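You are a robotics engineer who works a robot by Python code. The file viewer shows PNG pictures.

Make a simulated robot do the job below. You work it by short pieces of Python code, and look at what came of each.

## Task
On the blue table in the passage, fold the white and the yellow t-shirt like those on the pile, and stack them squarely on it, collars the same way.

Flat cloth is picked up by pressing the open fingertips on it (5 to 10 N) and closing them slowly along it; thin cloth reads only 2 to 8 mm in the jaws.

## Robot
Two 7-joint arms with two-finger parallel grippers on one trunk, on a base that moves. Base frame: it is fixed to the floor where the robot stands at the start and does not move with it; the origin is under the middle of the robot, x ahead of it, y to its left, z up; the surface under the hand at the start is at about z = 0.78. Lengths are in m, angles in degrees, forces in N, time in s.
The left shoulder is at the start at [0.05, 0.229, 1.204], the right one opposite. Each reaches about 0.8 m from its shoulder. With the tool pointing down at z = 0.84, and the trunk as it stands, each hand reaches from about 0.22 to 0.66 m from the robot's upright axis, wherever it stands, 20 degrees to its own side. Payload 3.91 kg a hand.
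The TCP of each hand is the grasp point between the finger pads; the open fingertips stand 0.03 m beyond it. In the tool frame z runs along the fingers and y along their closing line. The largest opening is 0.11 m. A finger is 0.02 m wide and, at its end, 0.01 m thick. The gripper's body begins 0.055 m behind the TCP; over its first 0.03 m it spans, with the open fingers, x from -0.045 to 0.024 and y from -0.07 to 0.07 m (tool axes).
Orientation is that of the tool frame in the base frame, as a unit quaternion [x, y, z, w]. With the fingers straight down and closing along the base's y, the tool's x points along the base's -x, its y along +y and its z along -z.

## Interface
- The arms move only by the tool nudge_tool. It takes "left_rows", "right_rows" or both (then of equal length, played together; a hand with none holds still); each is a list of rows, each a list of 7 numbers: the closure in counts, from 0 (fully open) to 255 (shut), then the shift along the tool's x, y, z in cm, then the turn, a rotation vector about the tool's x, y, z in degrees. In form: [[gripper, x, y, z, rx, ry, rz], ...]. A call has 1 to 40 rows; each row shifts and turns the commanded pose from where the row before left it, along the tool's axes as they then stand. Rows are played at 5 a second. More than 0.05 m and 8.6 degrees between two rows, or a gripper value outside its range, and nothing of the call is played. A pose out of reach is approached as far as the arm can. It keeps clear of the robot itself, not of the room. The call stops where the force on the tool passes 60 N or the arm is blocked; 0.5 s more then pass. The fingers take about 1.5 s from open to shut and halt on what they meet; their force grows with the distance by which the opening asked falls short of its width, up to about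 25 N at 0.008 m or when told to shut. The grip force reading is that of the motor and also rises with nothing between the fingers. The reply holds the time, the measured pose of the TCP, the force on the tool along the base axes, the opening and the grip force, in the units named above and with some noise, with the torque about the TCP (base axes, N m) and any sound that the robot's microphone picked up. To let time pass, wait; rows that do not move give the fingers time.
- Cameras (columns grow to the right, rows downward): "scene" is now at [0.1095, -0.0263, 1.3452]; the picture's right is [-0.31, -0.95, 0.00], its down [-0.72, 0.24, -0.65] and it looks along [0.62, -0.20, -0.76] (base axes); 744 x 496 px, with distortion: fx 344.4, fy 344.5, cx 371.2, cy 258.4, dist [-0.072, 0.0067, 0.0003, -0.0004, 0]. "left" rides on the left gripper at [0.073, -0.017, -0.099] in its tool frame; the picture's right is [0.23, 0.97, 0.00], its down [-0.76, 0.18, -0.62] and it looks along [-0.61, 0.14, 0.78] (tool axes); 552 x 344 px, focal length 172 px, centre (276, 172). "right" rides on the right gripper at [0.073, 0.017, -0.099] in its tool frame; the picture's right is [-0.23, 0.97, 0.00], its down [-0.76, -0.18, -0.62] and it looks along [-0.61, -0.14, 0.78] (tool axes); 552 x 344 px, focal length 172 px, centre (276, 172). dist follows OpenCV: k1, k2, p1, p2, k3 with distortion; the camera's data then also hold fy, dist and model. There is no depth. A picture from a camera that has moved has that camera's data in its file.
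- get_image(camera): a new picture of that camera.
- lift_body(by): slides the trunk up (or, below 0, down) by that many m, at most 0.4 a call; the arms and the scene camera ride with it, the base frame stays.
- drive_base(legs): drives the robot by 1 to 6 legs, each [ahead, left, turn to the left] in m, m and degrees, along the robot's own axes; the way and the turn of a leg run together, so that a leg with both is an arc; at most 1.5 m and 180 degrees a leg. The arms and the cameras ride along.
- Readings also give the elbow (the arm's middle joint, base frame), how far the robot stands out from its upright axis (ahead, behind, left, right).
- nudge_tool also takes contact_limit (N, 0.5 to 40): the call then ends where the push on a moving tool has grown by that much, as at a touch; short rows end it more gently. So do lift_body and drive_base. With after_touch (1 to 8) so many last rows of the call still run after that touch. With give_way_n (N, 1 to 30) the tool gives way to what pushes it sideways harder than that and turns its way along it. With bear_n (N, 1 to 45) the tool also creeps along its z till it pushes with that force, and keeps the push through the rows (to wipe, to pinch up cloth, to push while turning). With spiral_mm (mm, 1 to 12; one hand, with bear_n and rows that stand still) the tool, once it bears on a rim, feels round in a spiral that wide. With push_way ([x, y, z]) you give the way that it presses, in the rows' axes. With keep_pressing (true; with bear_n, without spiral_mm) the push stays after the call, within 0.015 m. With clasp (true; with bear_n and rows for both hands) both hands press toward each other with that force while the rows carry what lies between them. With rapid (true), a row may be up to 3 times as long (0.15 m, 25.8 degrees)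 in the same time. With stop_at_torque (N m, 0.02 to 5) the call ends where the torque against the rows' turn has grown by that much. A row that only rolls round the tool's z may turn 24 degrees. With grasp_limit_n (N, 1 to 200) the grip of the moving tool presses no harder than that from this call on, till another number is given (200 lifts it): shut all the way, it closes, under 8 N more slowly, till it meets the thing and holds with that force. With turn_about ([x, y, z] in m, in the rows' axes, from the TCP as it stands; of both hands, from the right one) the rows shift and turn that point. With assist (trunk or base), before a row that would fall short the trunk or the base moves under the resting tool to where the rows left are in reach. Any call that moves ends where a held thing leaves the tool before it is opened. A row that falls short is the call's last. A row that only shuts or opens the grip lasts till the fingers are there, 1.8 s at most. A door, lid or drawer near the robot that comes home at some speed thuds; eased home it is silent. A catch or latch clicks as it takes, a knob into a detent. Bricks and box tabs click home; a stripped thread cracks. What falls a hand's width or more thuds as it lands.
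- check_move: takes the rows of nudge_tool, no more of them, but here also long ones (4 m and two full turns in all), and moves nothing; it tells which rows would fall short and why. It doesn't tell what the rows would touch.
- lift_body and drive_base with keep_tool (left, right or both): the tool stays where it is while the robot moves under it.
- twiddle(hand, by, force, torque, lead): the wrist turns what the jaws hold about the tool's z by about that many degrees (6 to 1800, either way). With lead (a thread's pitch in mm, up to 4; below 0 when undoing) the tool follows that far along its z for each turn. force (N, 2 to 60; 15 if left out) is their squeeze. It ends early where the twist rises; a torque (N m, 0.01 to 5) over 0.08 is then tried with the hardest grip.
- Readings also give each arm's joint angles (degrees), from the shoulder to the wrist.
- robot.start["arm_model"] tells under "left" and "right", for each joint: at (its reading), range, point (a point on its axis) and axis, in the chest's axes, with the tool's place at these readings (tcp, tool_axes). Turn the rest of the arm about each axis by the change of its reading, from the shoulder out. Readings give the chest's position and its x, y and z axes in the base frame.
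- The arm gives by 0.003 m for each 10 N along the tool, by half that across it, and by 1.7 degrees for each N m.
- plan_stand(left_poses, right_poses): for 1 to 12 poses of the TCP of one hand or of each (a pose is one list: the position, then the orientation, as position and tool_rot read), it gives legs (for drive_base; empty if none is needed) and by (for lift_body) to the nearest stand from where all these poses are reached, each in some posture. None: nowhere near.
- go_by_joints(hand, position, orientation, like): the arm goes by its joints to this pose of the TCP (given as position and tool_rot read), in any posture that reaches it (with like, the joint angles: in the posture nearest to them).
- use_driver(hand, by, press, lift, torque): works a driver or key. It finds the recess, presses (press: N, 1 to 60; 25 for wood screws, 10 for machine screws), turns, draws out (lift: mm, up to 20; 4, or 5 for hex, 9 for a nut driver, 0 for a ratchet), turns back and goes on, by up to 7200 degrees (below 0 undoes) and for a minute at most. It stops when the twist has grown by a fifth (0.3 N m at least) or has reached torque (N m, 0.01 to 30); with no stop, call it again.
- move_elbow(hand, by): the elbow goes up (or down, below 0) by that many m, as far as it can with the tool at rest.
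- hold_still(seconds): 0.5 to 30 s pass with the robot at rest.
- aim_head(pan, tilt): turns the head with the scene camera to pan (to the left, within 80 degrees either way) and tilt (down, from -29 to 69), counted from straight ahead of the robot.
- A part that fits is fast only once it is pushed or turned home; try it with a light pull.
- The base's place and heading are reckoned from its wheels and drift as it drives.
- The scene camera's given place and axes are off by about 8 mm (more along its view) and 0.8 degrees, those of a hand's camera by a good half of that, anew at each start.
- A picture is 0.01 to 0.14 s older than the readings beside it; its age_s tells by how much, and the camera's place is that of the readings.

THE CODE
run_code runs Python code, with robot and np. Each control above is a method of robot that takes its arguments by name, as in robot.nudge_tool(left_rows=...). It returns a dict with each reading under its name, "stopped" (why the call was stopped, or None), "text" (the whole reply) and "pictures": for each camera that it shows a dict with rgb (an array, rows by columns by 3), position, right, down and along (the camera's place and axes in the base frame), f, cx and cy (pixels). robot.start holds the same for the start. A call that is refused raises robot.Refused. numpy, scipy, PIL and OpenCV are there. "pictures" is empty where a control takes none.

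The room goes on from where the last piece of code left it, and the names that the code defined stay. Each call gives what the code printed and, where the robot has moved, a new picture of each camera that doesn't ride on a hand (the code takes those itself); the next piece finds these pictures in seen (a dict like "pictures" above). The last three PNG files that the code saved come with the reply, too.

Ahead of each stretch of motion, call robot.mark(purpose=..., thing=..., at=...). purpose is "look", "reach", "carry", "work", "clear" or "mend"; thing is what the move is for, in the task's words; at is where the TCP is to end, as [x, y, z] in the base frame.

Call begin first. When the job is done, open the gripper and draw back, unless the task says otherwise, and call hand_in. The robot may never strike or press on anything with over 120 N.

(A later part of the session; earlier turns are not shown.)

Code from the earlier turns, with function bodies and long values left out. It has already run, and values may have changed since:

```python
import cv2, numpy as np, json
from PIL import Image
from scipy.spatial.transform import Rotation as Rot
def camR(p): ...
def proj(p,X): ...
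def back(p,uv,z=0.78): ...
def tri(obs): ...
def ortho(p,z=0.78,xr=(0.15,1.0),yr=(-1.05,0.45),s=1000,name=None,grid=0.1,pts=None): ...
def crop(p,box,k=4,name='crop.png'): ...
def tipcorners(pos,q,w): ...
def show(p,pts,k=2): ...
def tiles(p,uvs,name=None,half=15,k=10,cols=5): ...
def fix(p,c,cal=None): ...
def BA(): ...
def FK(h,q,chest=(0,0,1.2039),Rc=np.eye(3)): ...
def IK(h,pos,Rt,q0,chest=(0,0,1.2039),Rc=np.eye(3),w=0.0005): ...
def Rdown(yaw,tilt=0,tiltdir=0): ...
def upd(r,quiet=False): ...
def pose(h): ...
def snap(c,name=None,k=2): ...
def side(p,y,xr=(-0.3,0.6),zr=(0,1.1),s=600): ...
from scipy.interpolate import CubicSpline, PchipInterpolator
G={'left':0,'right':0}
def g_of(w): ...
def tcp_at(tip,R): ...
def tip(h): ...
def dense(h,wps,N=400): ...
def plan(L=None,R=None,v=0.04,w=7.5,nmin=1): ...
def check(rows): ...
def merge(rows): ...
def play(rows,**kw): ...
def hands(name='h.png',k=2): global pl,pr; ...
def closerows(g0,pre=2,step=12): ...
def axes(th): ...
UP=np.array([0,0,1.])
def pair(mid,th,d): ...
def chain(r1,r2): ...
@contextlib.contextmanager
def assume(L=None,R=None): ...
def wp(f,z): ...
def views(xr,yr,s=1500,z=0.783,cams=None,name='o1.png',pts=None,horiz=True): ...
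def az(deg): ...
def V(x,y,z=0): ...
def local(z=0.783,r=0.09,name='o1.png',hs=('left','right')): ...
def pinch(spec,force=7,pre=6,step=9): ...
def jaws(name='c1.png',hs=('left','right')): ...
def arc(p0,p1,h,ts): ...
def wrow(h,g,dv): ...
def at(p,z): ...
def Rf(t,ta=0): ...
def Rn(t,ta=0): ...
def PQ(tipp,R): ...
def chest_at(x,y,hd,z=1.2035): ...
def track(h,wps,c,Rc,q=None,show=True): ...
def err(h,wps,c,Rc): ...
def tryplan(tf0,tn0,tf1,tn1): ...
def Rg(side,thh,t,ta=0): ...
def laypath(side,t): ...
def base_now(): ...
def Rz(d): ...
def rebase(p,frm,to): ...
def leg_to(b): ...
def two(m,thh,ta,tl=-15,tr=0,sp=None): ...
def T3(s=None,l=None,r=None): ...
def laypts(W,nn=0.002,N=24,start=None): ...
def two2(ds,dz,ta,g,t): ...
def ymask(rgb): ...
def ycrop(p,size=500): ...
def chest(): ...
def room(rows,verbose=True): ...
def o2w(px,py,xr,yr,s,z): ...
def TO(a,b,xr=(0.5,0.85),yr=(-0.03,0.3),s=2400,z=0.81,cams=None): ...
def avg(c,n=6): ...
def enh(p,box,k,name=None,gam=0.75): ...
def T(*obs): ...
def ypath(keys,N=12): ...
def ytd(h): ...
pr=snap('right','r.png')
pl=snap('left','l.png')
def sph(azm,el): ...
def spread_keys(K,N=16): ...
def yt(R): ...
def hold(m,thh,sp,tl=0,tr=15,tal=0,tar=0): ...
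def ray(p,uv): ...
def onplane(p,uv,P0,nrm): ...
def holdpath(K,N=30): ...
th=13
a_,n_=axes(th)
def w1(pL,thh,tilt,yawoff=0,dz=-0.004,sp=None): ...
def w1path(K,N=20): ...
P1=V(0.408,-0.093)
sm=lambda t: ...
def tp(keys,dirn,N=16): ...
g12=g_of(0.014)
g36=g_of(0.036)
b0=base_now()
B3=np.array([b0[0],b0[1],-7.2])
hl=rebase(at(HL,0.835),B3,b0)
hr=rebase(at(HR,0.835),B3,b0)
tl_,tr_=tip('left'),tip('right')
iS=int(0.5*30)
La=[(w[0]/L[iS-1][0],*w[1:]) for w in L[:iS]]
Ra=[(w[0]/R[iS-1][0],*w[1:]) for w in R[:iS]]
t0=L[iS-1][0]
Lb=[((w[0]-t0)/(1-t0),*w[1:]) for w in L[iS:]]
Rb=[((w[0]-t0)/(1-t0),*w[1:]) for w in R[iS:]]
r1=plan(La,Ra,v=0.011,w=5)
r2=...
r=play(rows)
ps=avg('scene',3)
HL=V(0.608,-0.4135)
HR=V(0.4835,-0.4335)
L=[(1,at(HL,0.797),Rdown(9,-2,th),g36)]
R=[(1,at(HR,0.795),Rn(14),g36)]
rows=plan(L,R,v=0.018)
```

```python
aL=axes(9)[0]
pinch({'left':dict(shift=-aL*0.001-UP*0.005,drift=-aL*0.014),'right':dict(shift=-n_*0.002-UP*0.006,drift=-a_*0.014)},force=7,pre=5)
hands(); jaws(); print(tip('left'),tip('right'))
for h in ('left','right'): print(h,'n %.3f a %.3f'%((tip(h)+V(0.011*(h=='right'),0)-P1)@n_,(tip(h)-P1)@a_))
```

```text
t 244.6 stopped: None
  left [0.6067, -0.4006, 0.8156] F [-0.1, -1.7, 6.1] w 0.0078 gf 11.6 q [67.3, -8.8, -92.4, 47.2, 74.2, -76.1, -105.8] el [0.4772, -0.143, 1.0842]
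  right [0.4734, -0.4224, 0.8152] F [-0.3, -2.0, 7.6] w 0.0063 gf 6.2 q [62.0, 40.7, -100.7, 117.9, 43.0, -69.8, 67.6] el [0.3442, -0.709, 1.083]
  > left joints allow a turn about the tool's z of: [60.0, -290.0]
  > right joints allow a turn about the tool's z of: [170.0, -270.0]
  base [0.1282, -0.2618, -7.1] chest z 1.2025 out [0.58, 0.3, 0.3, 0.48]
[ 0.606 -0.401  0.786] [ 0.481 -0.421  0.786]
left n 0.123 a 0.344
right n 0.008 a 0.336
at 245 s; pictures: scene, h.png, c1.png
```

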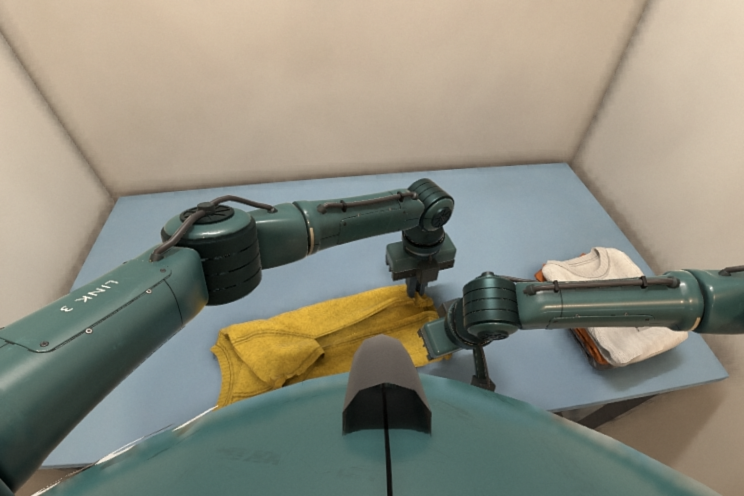

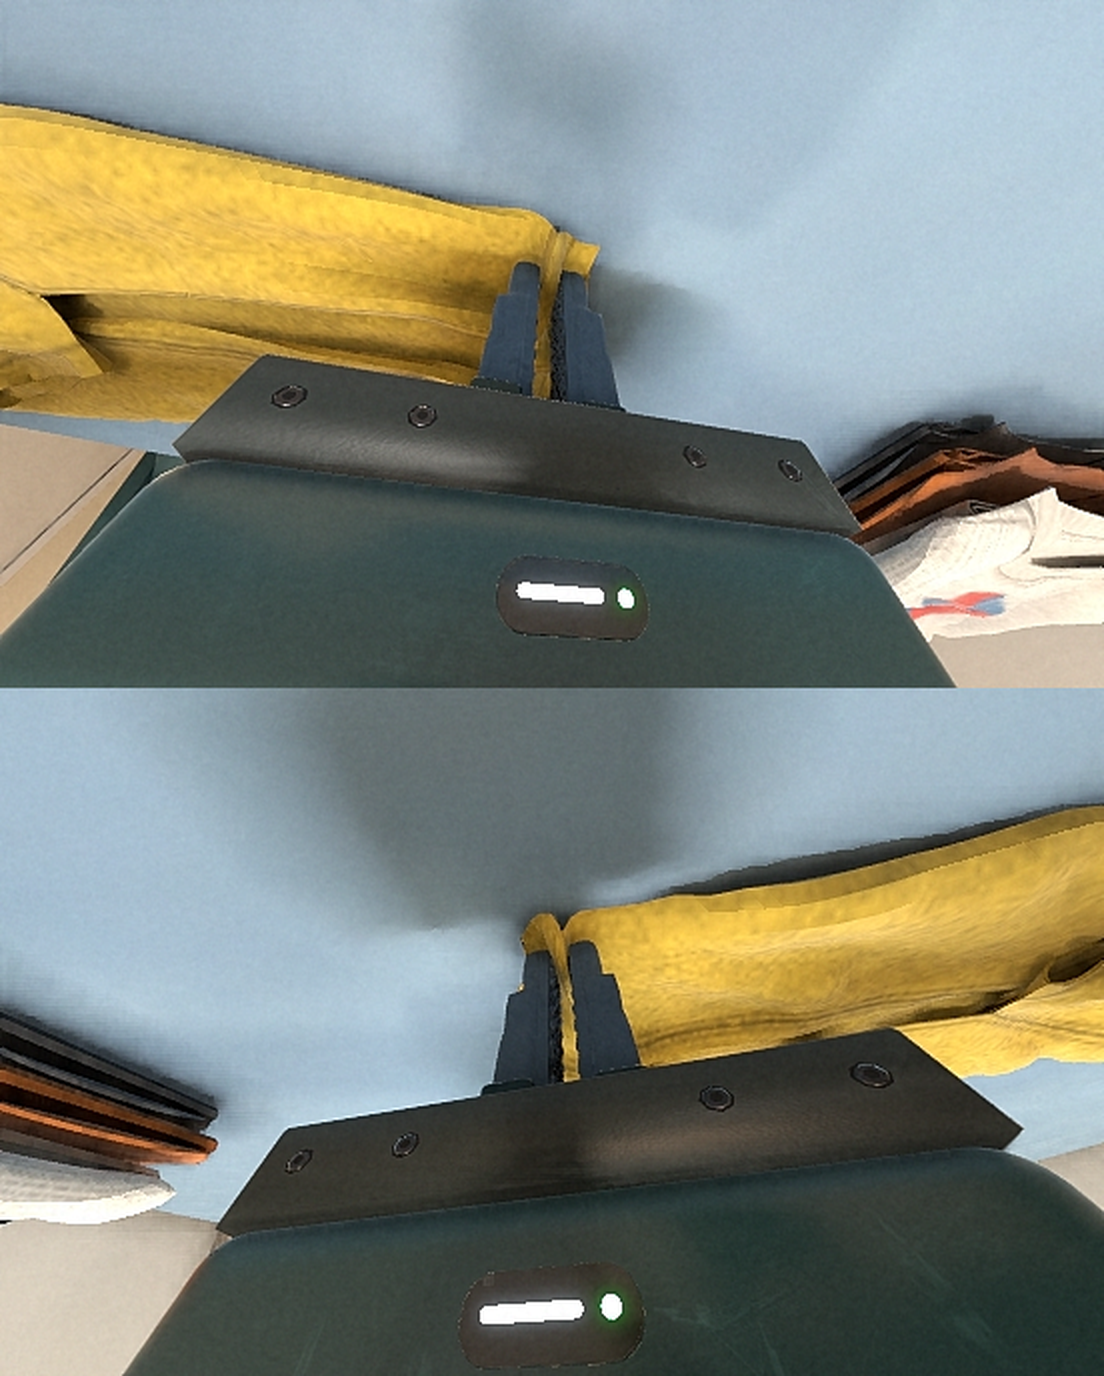

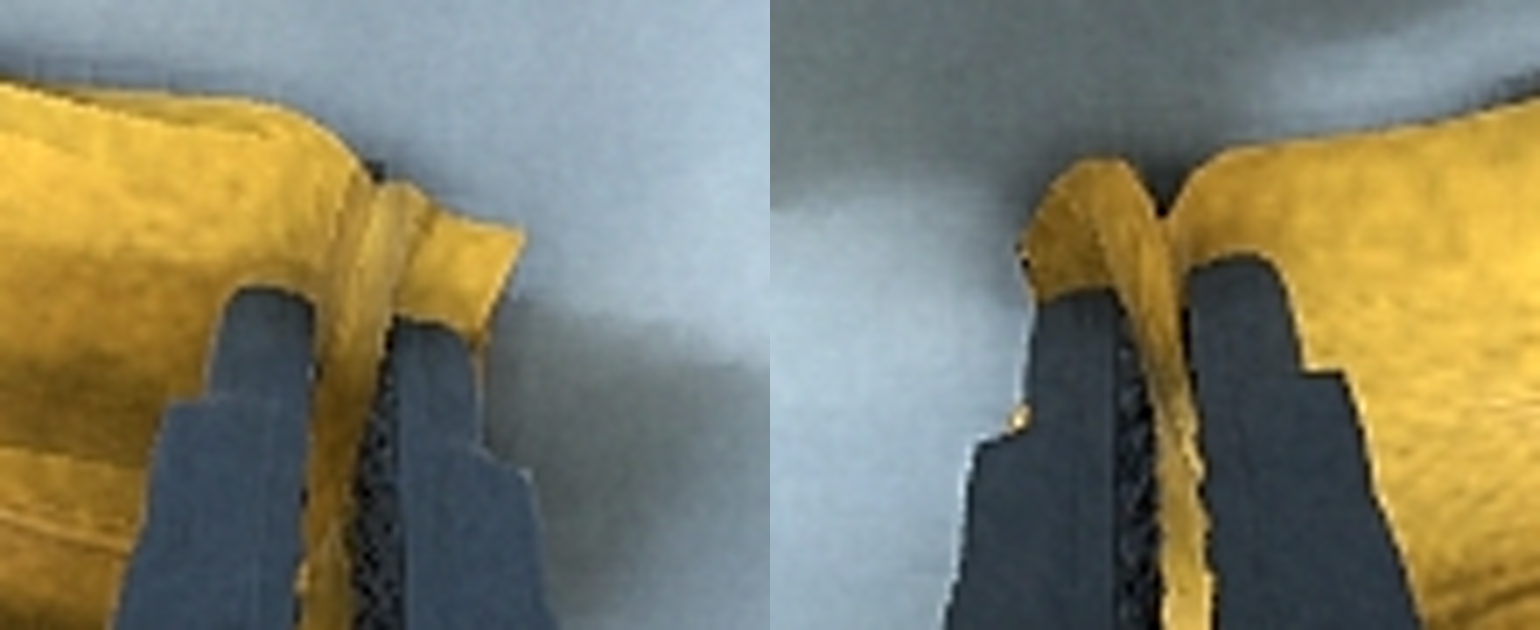

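```python
ts=np.linspace(0,1,21)[1:]
pl0,pr0=tip('left'),tip('right')
eL=at(pl0-a_*(0.344-0.012)+n_*0.005,0.811); eR=at(pr0-a_*(0.336-0.020)+n_*0.005,0.809)
AL=arc(pl0,eL,0.115,ts); AR=arc(pr0,eR,0.112,ts)
L=[(t,p,Rot.from_rotvec(n_*np.radians(3*sm(t))).as_matrix()@Rdown(9+6*sm(t),-2,th),255) for t,p in zip(ts,AL)]
R=[(t,p,Rn(14,5*sm(t)),255) for t,p in zip(ts,AR)]
rows=plan(L,R,v=0.02,w=5.5)
t=check(rows); o=room(rows)
if 'every row is in reach' in t:
    robot.mark(purpose='work',thing='yellow t-shirt (fold the hem up to the shoulders)',at=tcp_at(eL,L[-1][2]).tolist())
    play(rows); hands(); ps=avg('scene',3)
    views((0.33,0.68),(-0.36,0.06),s=1500,z=0.795,cams=(pl,ps,pr),name='o1.png',pts=[P1+n_*q+a_*s for q in (-0.012,0.158) for s in (-0.045,0.175)]); print(tip('left'),tip('right'))
```

```text
CHECK n= 23 every row is in reach
ROOM left elbow y -0.108..0.171 zmin 1.10 hand y -0.462..0.000 xmax 0.700 zmin 0.808 ikerr 0.00 qend [ 66  53 -94 110  70 -77 -98]
ROOM right elbow y -0.703..-0.438 zmin 1.05 hand y -0.490..-0.042 xmax 0.516 zmin 0.804 ikerr 0.00 qend [  59  -13 -102   92   46  -82   91]
t 249.7 stopped: None
  left [0.5368, -0.076, 0.8378] F [0.2, -0.5, 0.1] w 0.0078 gf 11.2 q [65.7, 53.6, -93.4, 110.0, 69.4, -77.4, -98.3] el [0.417, 0.1711, 1.1179]
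  right [0.4073, -0.1153, 0.835] F [-0.4, -0.1, 0.2] w 0.0046 gf 24.6 q [58.9, -13.4, -102.2, 91.5, 46.0, -82.1, 91.0] el [0.413, -0.4371, 1.0439]
  > left joints allow a turn about the tool's z of: [70.0, -280.0]
  > right joints allow a turn about the tool's z of: [100.0, -280.0]
  base [0.1282, -0.2618, -7.1] chest z 1.2014 out [0.47, 0.3, 0.53, 0.3]
[ 0.535 -0.075  0.808] [ 0.414 -0.111  0.806]
at 250 s; pictures: scene, h.png, o1.png
```

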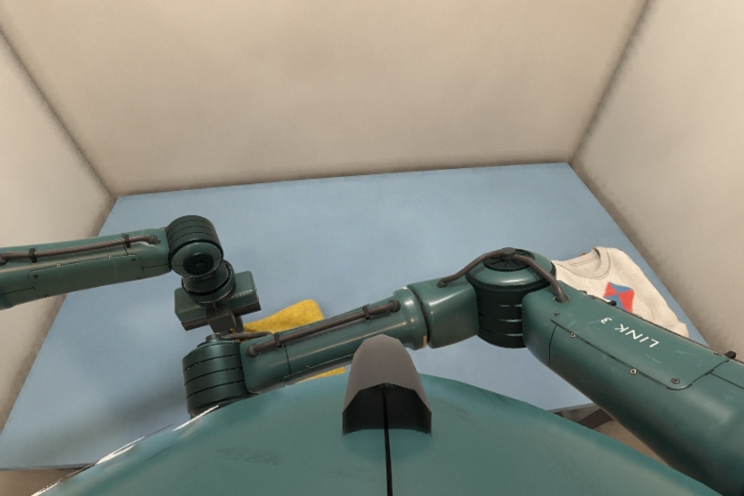

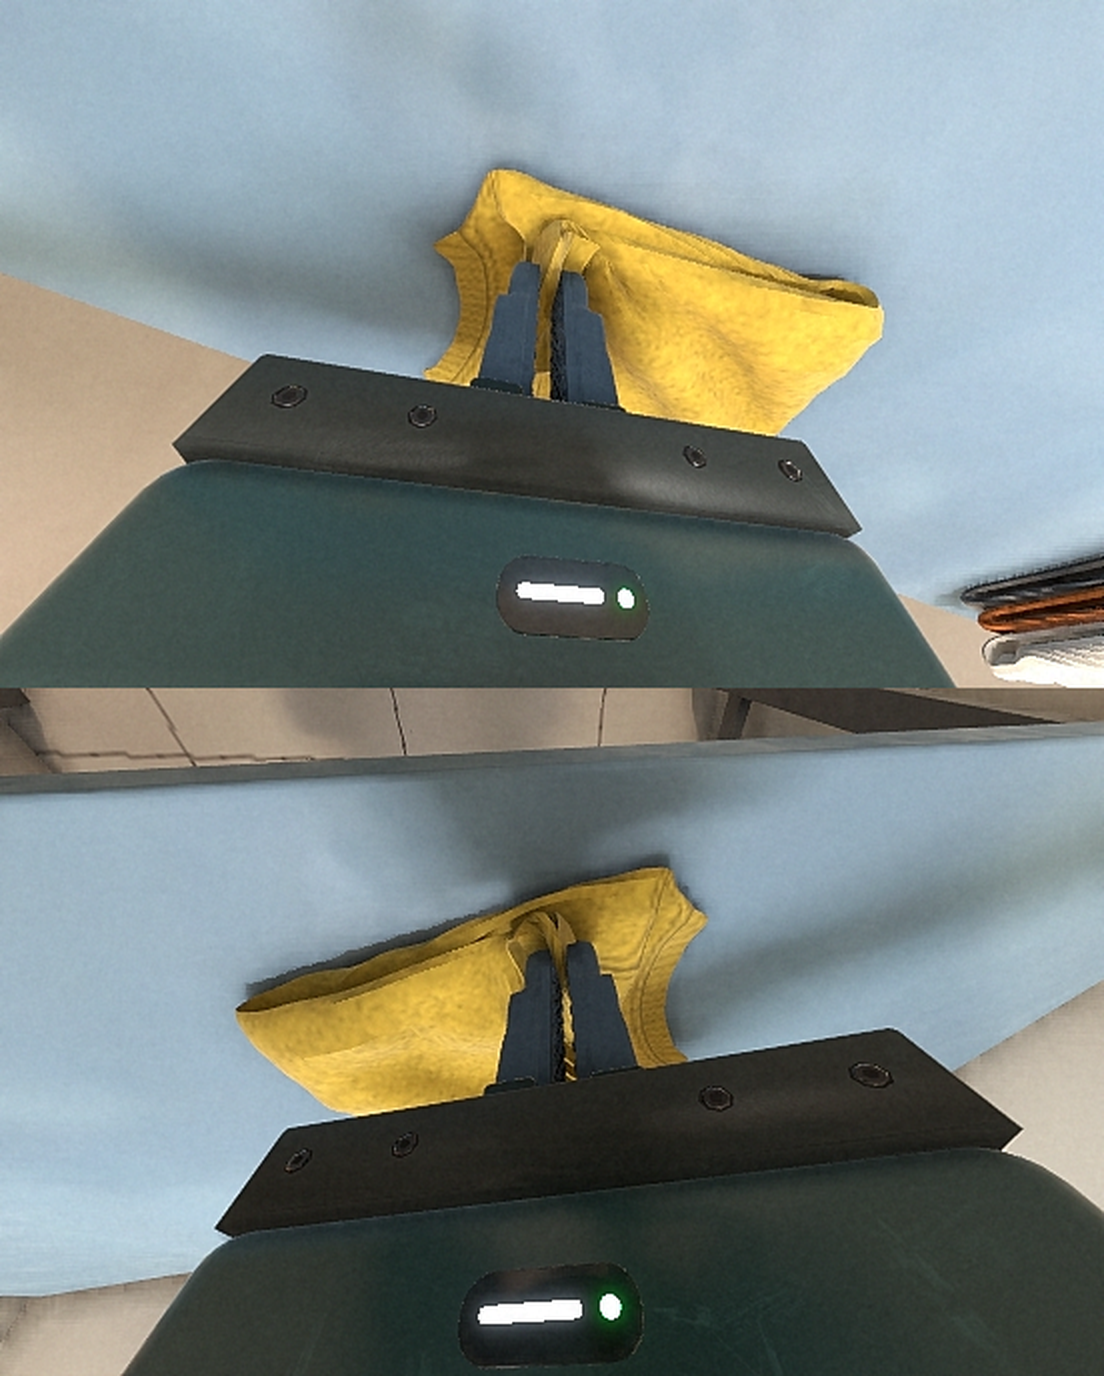

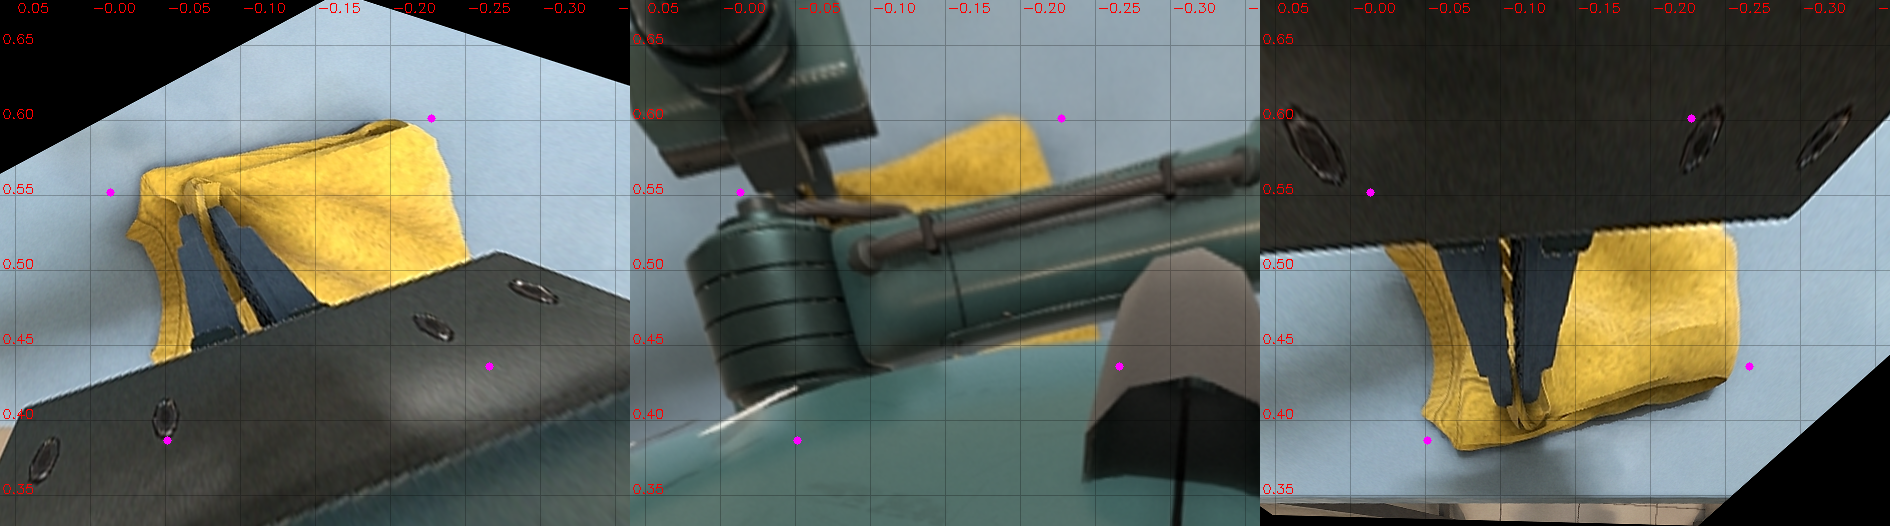

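```python
g48=g_of(0.048)
robot.mark(purpose='work',thing='yellow t-shirt (let the hem lie flat)',at=pose('left')[0].tolist())
play({'left_rows':[[g48,0,0,0,0,0,0]]*2,'right_rows':[[g48,0,0,0,0,0,0]]*2})
hands(); 
ims=[cv2.resize(p['rgb'][70:210,190:370],None,fx=5,fy=5,interpolation=cv2.INTER_CUBIC) for p in (pl,pr)]
Image.fromarray(np.hstack(ims)).save('c1.png'); local(z=0.803,r=0.07); print(tip('left'),tip('right'))
```

```text
t 250.8 stopped: None
  left [0.5363, -0.0762, 0.838] F [0.4, -0.1, -0.2] w 0.0477 gf 0.1 q [65.7, 53.6, -93.4, 110.1, 69.4, -77.4, -98.1] el [0.417, 0.172, 1.1179]
  right [0.407, -0.1153, 0.835] F [-0.6, 0.3, 0.1] w 0.0477 gf 0.0 q [58.9, -13.4, -102.2, 91.6, 46.0, -82.1, 91.1] el [0.413, -0.4371, 1.0439]
  > left joints allow a turn about the tool's z of: [70.0, -280.0]
  > right joints allow a turn about the tool's z of: [100.0, -280.0]
  base [0.1282, -0.2618, -7.1] chest z 1.2014 out [0.47, 0.3, 0.53, 0.3]
[ 0.535 -0.075  0.808] [ 0.413 -0.111  0.806]
at 251 s; pictures: scene, h.png, c1.png, o1.png
```

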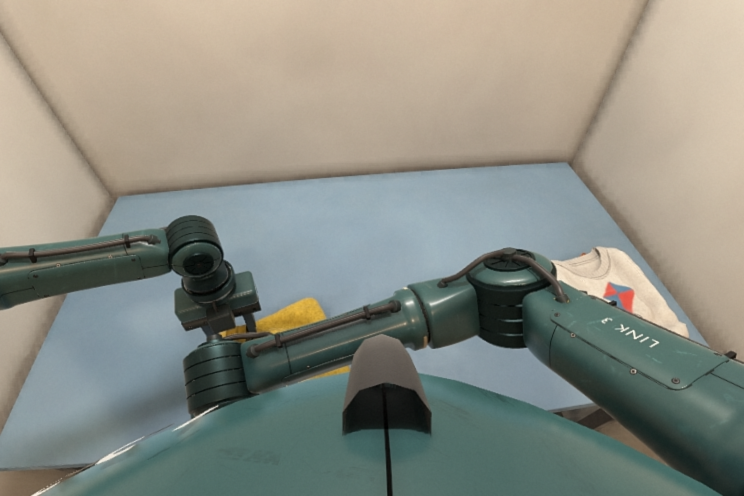

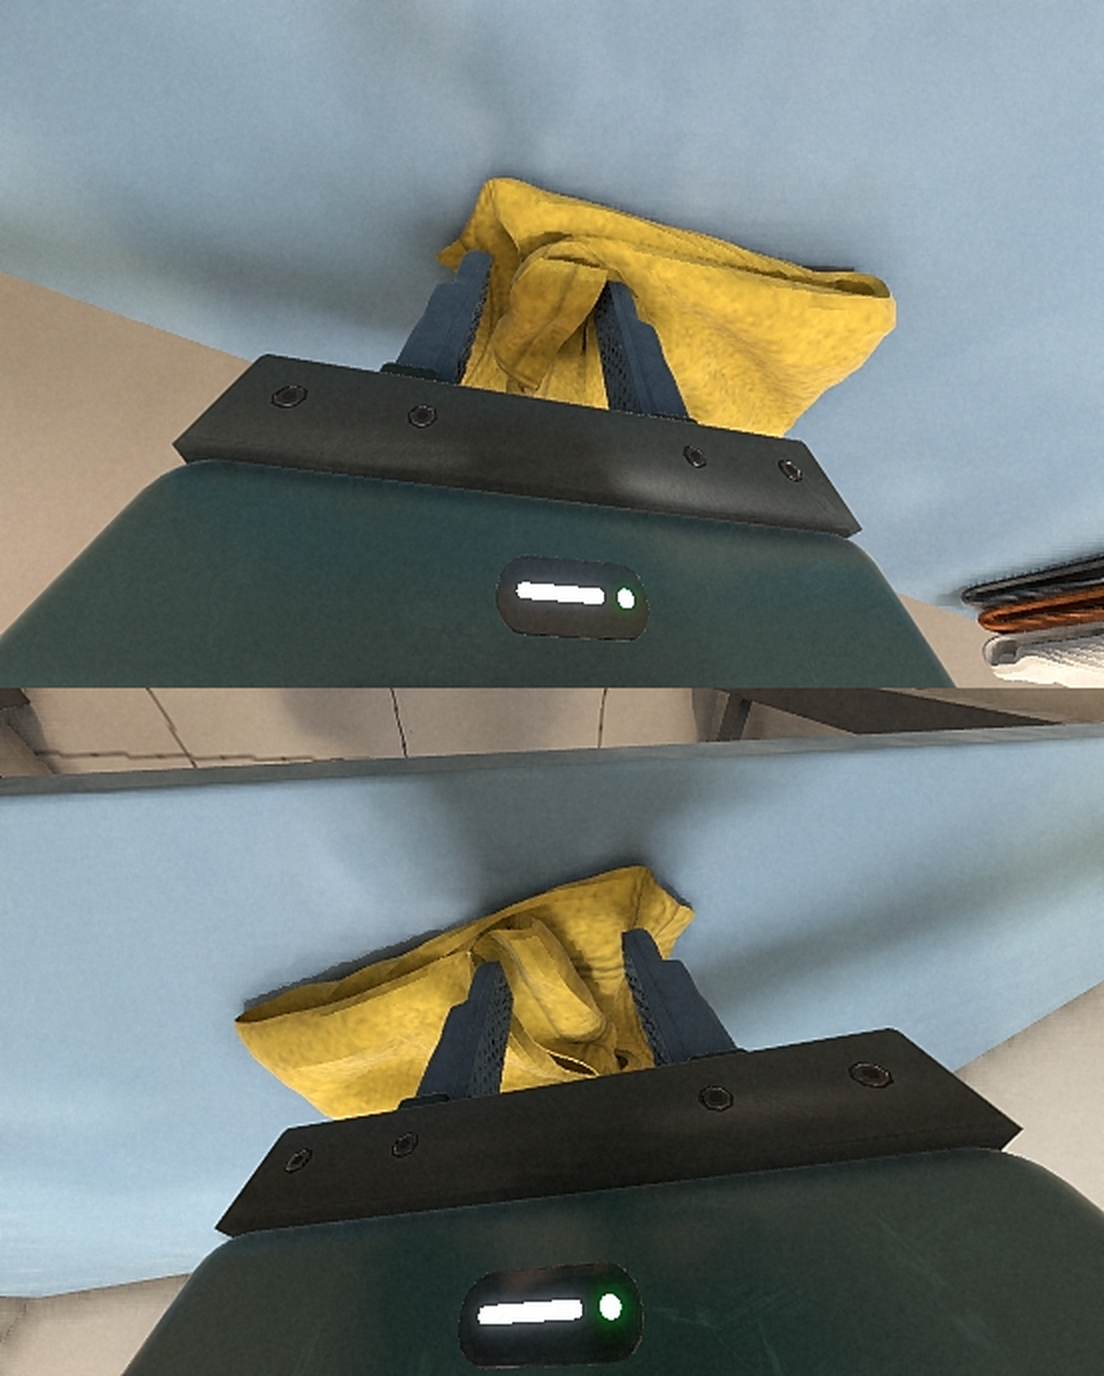

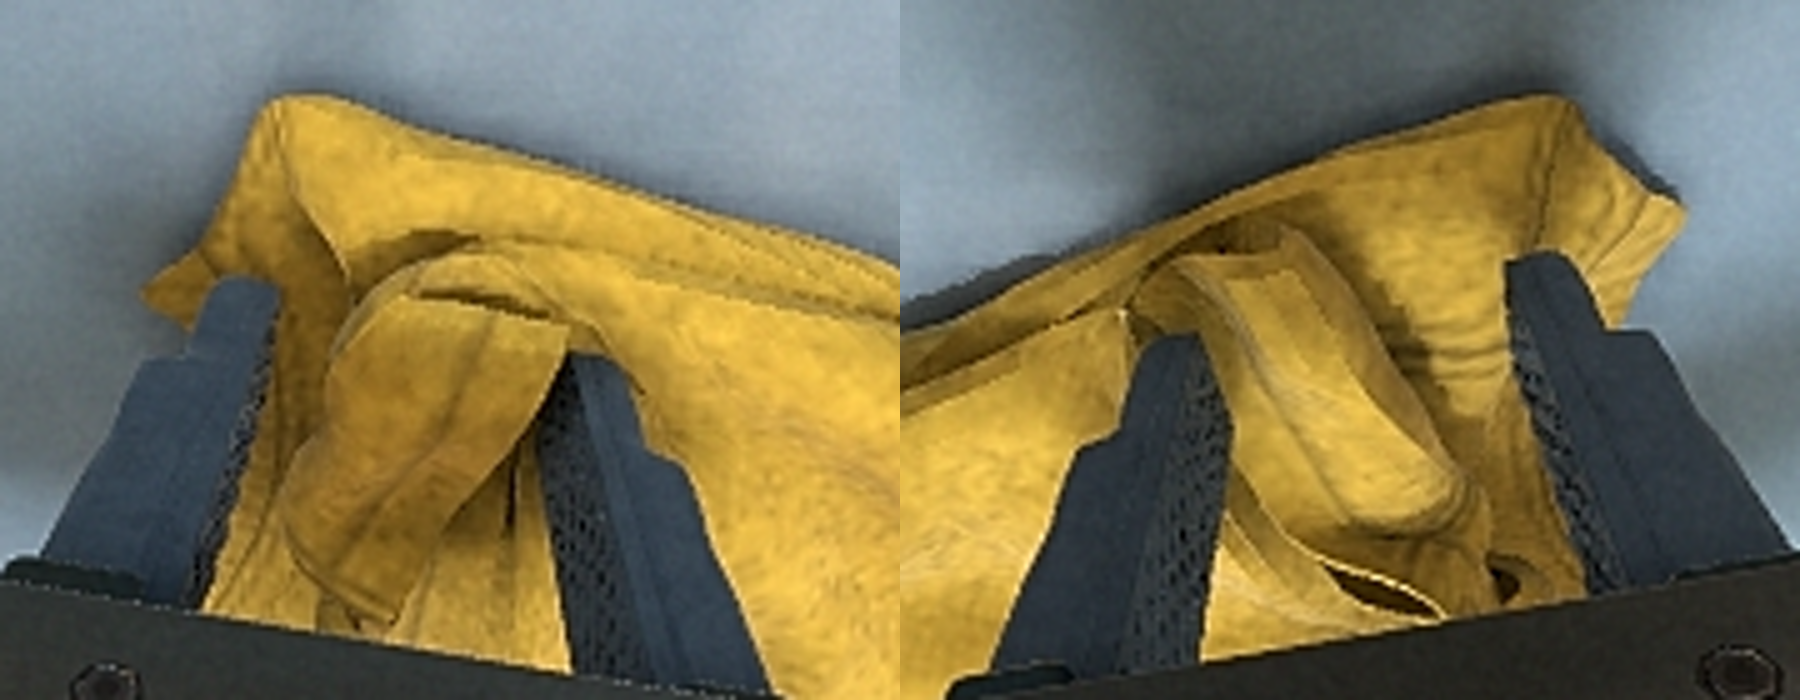

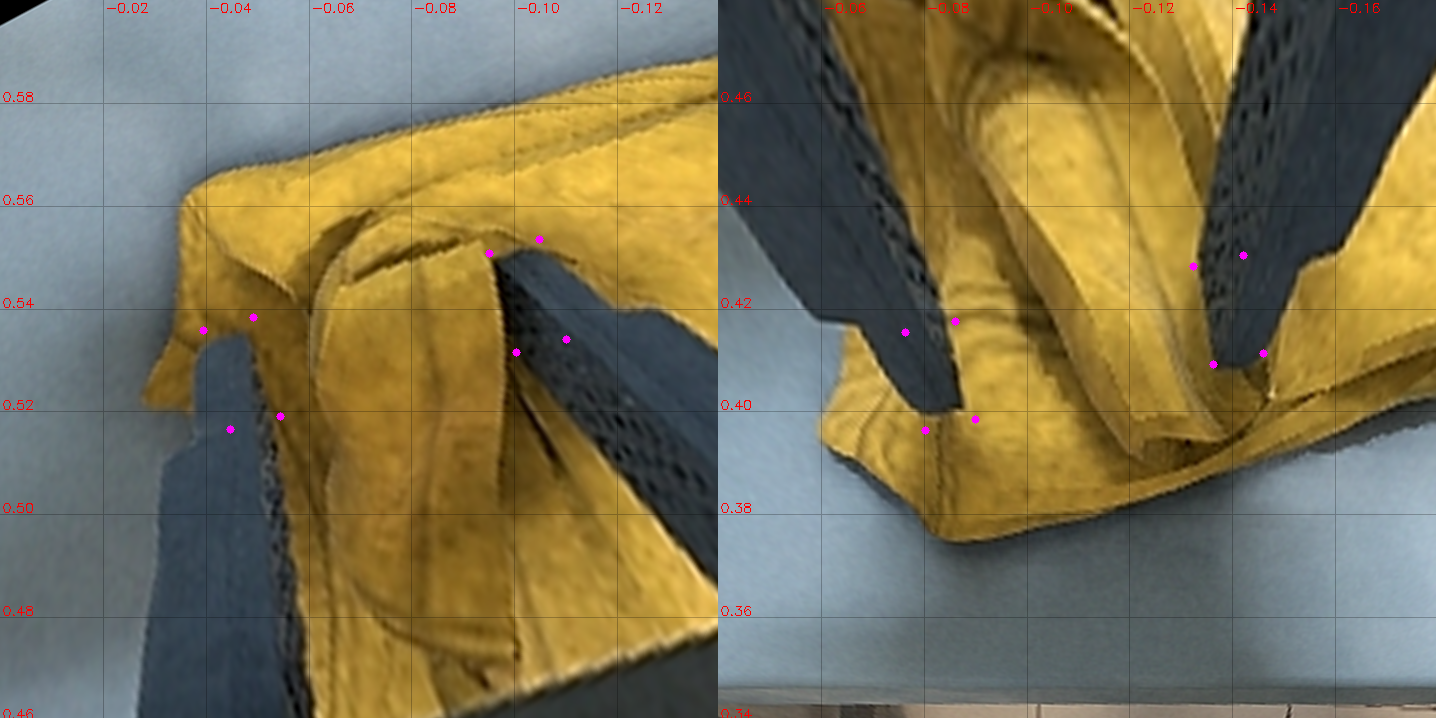

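```python
tl_,tr_=tip('left'),tip('right'); g42=g_of(0.042)
def RL(ta): return Rot.from_rotvec(n_*np.radians(ta)).as_matrix()@Rdown(15,-2,th)
def keys2(keys,Rfun,N=28):
    ts=[k[0] for k in keys]; f=PchipInterpolator(ts,np.array([np.r_[k[1],k[2:]] for k in keys]))
    return [(t,f(t)[:3],Rfun(f(t)[3]),int(round(f(t)[4]))) for t in np.linspace(0,1,N+1)[1:]]
prof=[(0.42,0.004,0.006),(0.52,0.015,0.015),(0.64,0.033,0.019),(0.75,0.048,0.012),(0.86,0.061,0.004),(1,0.066,0.03)]
sR=tr_+a_*0.017-UP*0.001+n_*0.004
KL=[(0,tl_,3,g48),(0.33,tl_+a_*0.002-UP*0.001-n_*0.003,4,g48)]+[(t,tl_-n_*0.003-a_*dx+UP*dz,6,g48) for t,dx,dz in prof]
KR=[(0,tr_,5,g48),(0.11,tr_+UP*0.014+a_*0.001,5,g48),(0.22,tr_+UP*0.013+a_*0.017+n_*0.002,5,g48),(0.33,sR,6,g48)]+[(t,sR-a_*(dx*1.06)+UP*(dz+0.001),8,g48) for t,dx,dz in prof]
L=keys2(KL,RL); R=keys2(KR,lambda ta:Rn(14,ta))
rows=plan(L,R,v=0.008,w=5); t=check(rows); o=room(rows)
if 'every row is in reach' in t:
    robot.mark(purpose='work',thing='yellow t-shirt (stroke the hem flat)',at=tcp_at(L[-1][1],L[-1][2]).tolist())
    play(rows); hands(); ps=avg('scene',3)
    views((0.33,0.68),(-0.36,0.06),s=1500,z=0.80,cams=(pl,ps,pr),name='o1.png',pts=[P1+n_*q+a_*s for q in (-0.012,0.158) for s in (-0.045,0.175)])
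```

```text
CHECK n= 20 every row is in reach
ROOM left elbow y 0.168..0.212 zmin 1.12 hand y -0.170..0.061 xmax 0.632 zmin 0.803 ikerr 0.00 qend [  68   65  -93  117   71  -80 -103]
ROOM right elbow y -0.456..-0.398 zmin 1.00 hand y -0.226..0.006 xmax 0.462 zmin 0.801 ikerr 0.10 qend [ 46 -20 -90  86  34 -91  81]
t 255.3 stopped: None
  left [0.5189, -0.0134, 0.8678] F [0.6, -0.1, -0.2] w 0.0477 gf 0.0 q [67.3, 65.2, -92.3, 116.7, 71.2, -80.5, -103.5] el [0.3762, 0.212, 1.145]
  right [0.3984, -0.0647, 0.8652] F [-0.7, 0.7, -0.3] w 0.0477 gf 0.0 q [58.6, -20.9, -99.0, 86.0, 46.6, -82.7, 90.4] el [0.4051, -0.3981, 1.053]
  > left joints allow a turn about the tool's z of: [70.0, -280.0]
  > right joints allow a turn about the tool's z of: [50.0, -270.0]
  base [0.1282, -0.2618, -7.1] chest z 1.2025 out [0.45, 0.3, 0.56, 0.3]
at 255 s; pictures: scene, h.png, o1.png
```

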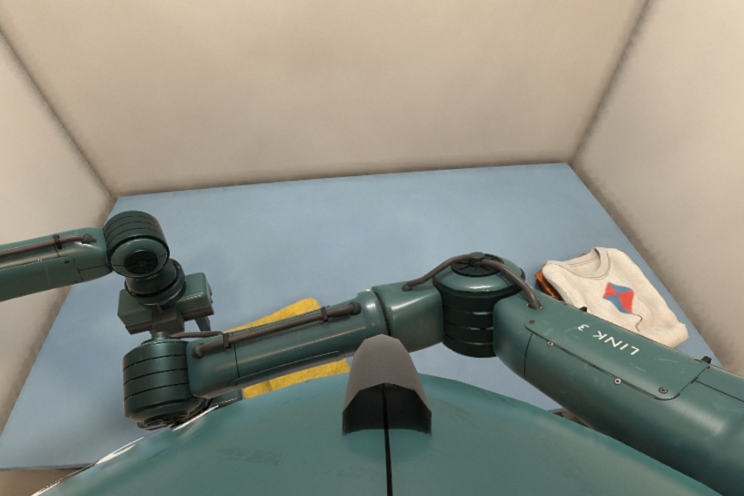

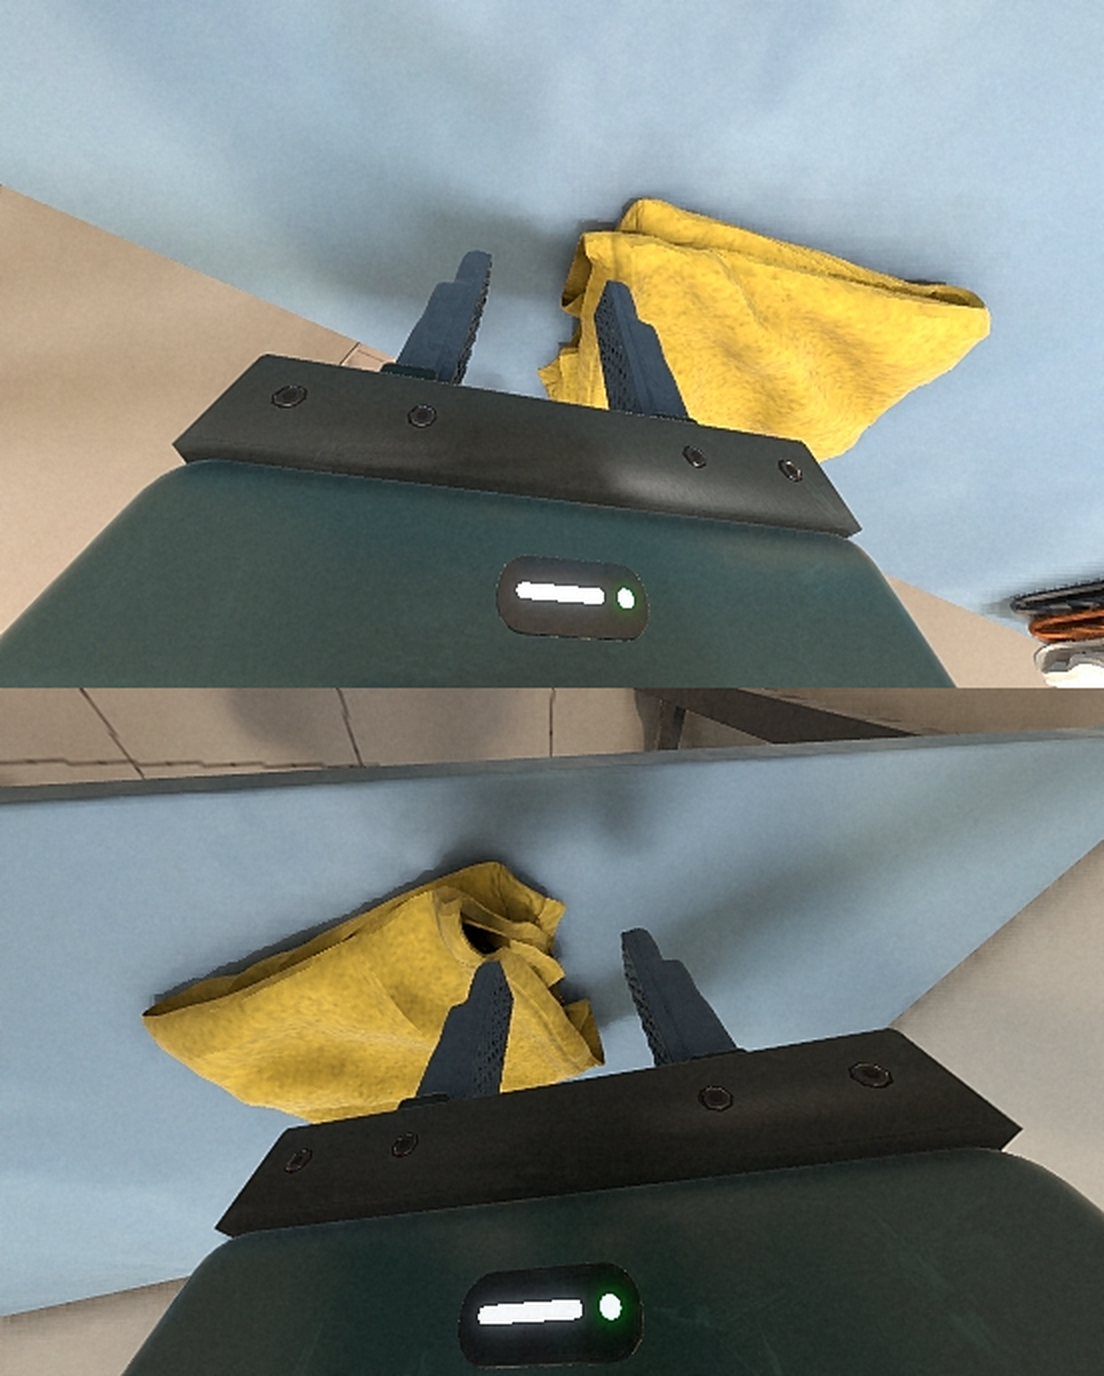

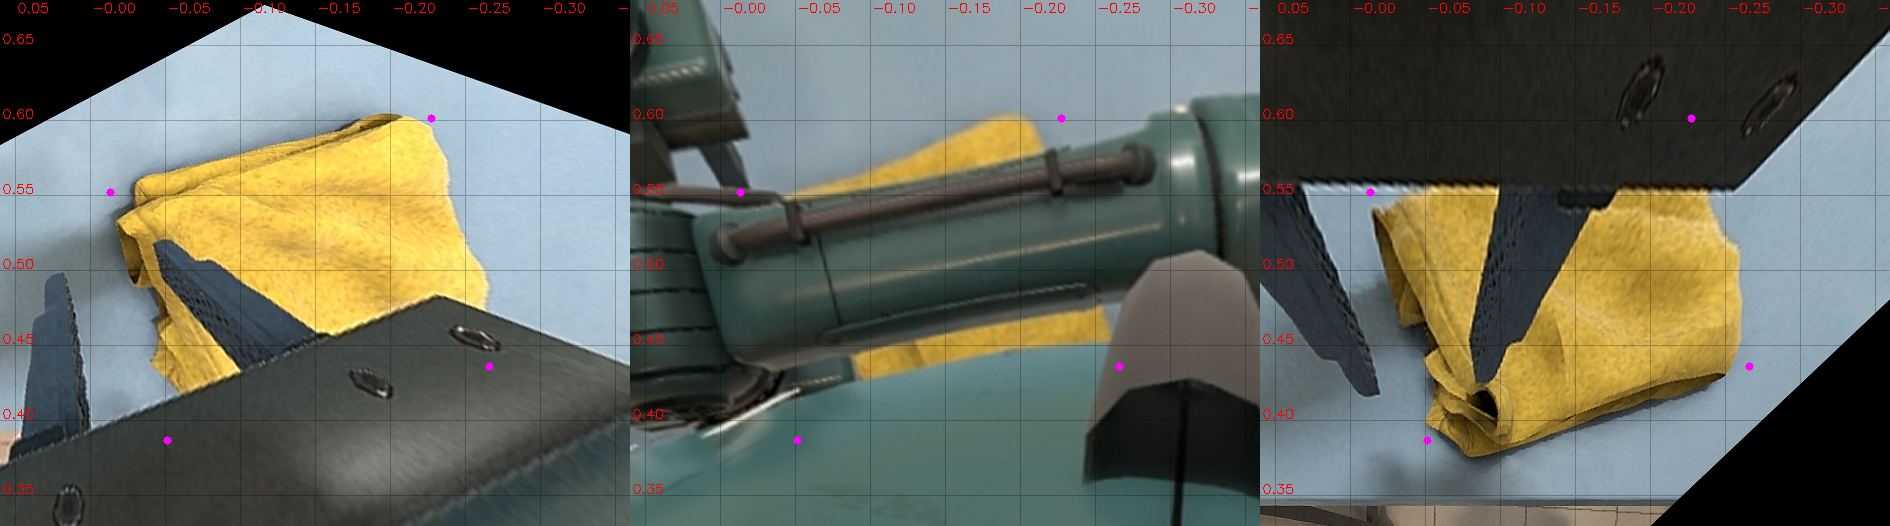

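```python
pra=avg('right',4); pla=avg('left',4)
im=cv2.resize(pra['rgb'][75:205,175:315],None,fx=8,fy=8,interpolation=cv2.INTER_CUBIC); im=np.clip((im.astype(float)-5)*1.3,0,255).astype(np.uint8); Image.fromarray(im).save('c1.png')
im=cv2.resize(pla['rgb'][90:210,255:375],None,fx=7,fy=7,interpolation=cv2.INTER_CUBIC); Image.fromarray(im).save('c2.png')
```

```text
at 255 s; pictures: c1.png, c2.png
```

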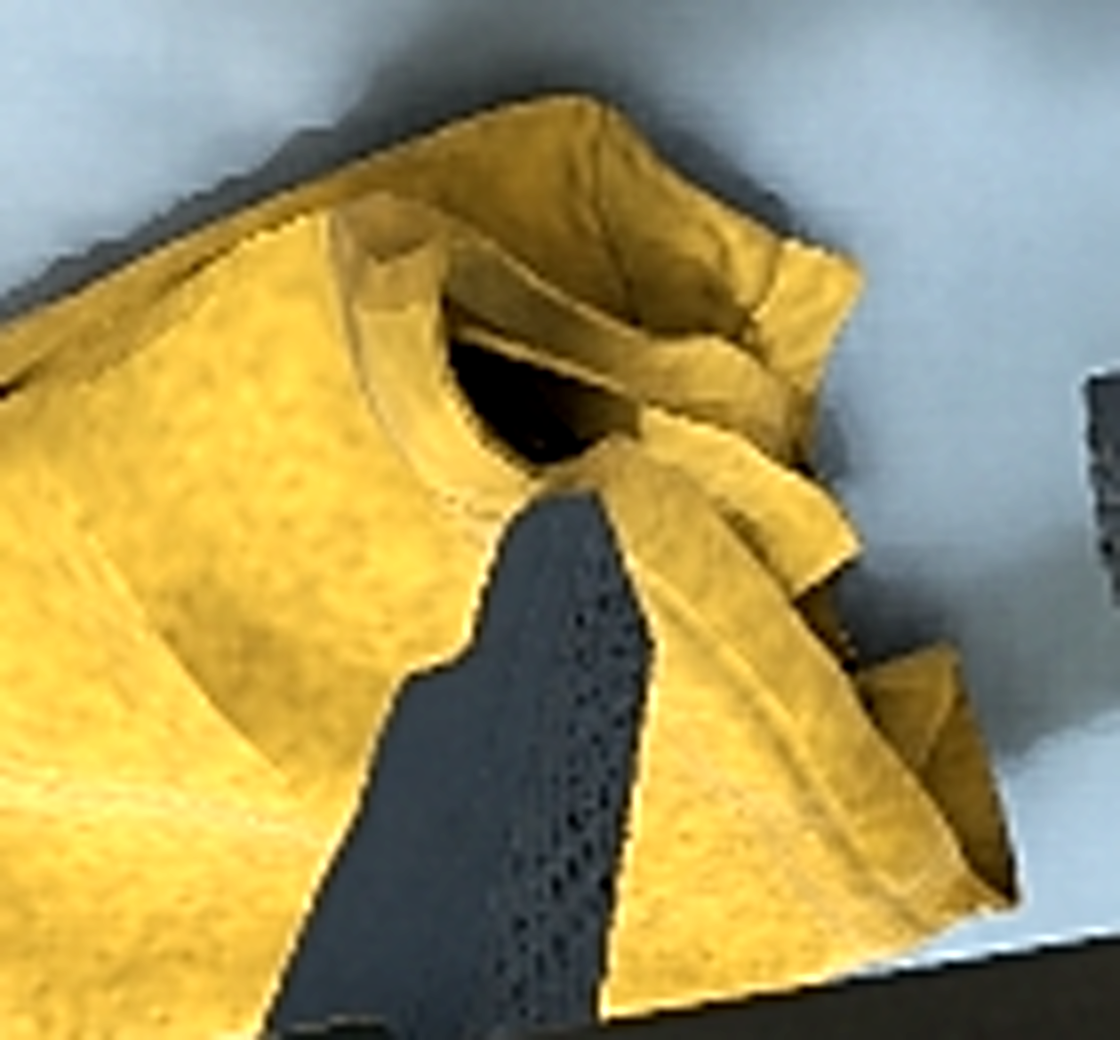

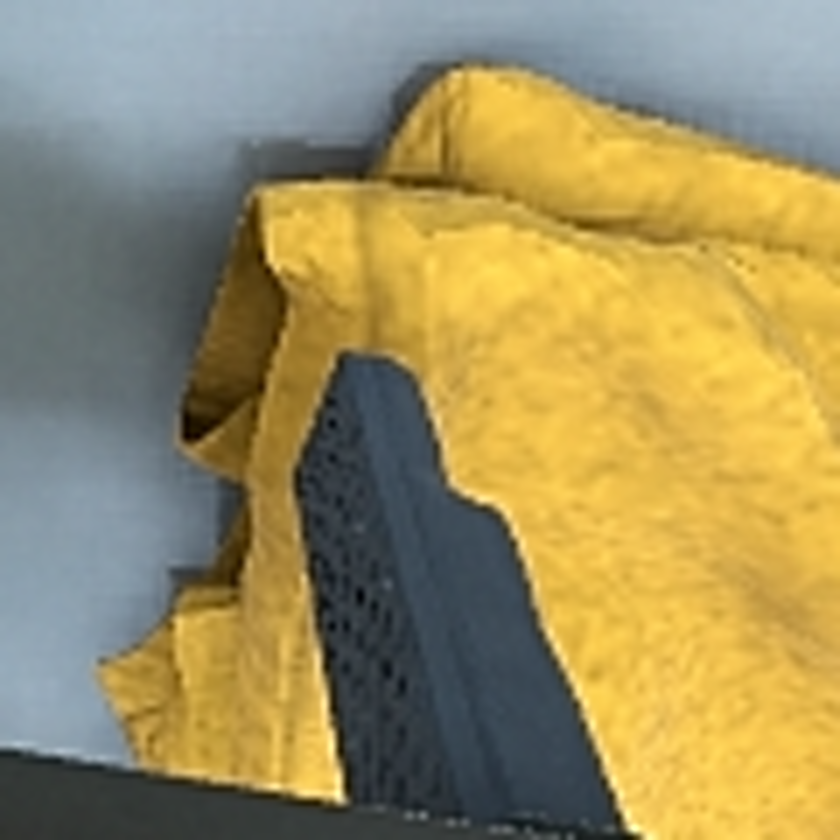

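```python
NL=V(0.5735,-0.21); NR=V(0.444,-0.237)
tl_,tr_=tip('left'),tip('right')
L=[(0.45,at(tl_*0.55+NL*0.45,0.852),Rf(-8,7),g42),(1,at(NL,0.835),Rf(-15,8),g42)]
R=[(0.45,at(tr_*0.55+NR*0.45,0.852),Rn(9,8),g42),(1,at(NR,0.835),Rn(0,8),g42)]
rows=plan(L,R,v=0.03); t=check(rows); o=room(rows)
if 'every row is in reach' in t:
    robot.mark(purpose='reach',thing='folded yellow t-shirt (corners of its bottom fold)',at=tcp_at(L[-1][1],L[-1][2]).tolist())
    play(rows); hands(); ps=avg('scene',3)
    views((0.33,0.68),(-0.36,0.06),s=1500,z=0.795,cams=(pl,ps,pr),name='o1.png',pts=[NL,NR]); local(z=0.79,r=0.07,name='o2.png')
```

```text
CHECK n= 9 every row is in reach
ROOM left elbow y 0.032..0.167 zmin 1.10 hand y -0.304..-0.000 xmax 0.699 zmin 0.827 ikerr 0.00 qend [  70   24  -89   80   86  -91 -102]
ROOM right elbow y -0.566..-0.451 zmin 1.06 hand y -0.335..-0.048 xmax 0.509 zmin 0.827 ikerr 0.00 qend [ 62  10 -91 104  64 -83  74]
t 257.6 stopped: None
  left [0.582, -0.2125, 0.8636] F [0.5, 0.2, -0.4] w 0.0418 gf 0.1 q [69.9, 24.0, -88.9, 80.2, 86.1, -91.1, -102.6] el [0.4919, 0.0322, 1.1028]
  right [0.4445, -0.2408, 0.8647] F [-0.5, 0.2, -0.5] w 0.0416 gf 0.2 q [61.9, 10.1, -91.1, 104.2, 63.8, -83.6, 74.3] el [0.4169, -0.565, 1.0568]
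  > left joints allow a turn about the tool's z of: [70.0, -270.0]
  > right joints allow a turn about the tool's z of: [130.0, -250.0]
  base [0.1282, -0.2618, -7.1] chest z 1.2027 out [0.56, 0.3, 0.4, 0.31]
at 258 s; pictures: scene, h.png, o1.png, o2.png
```

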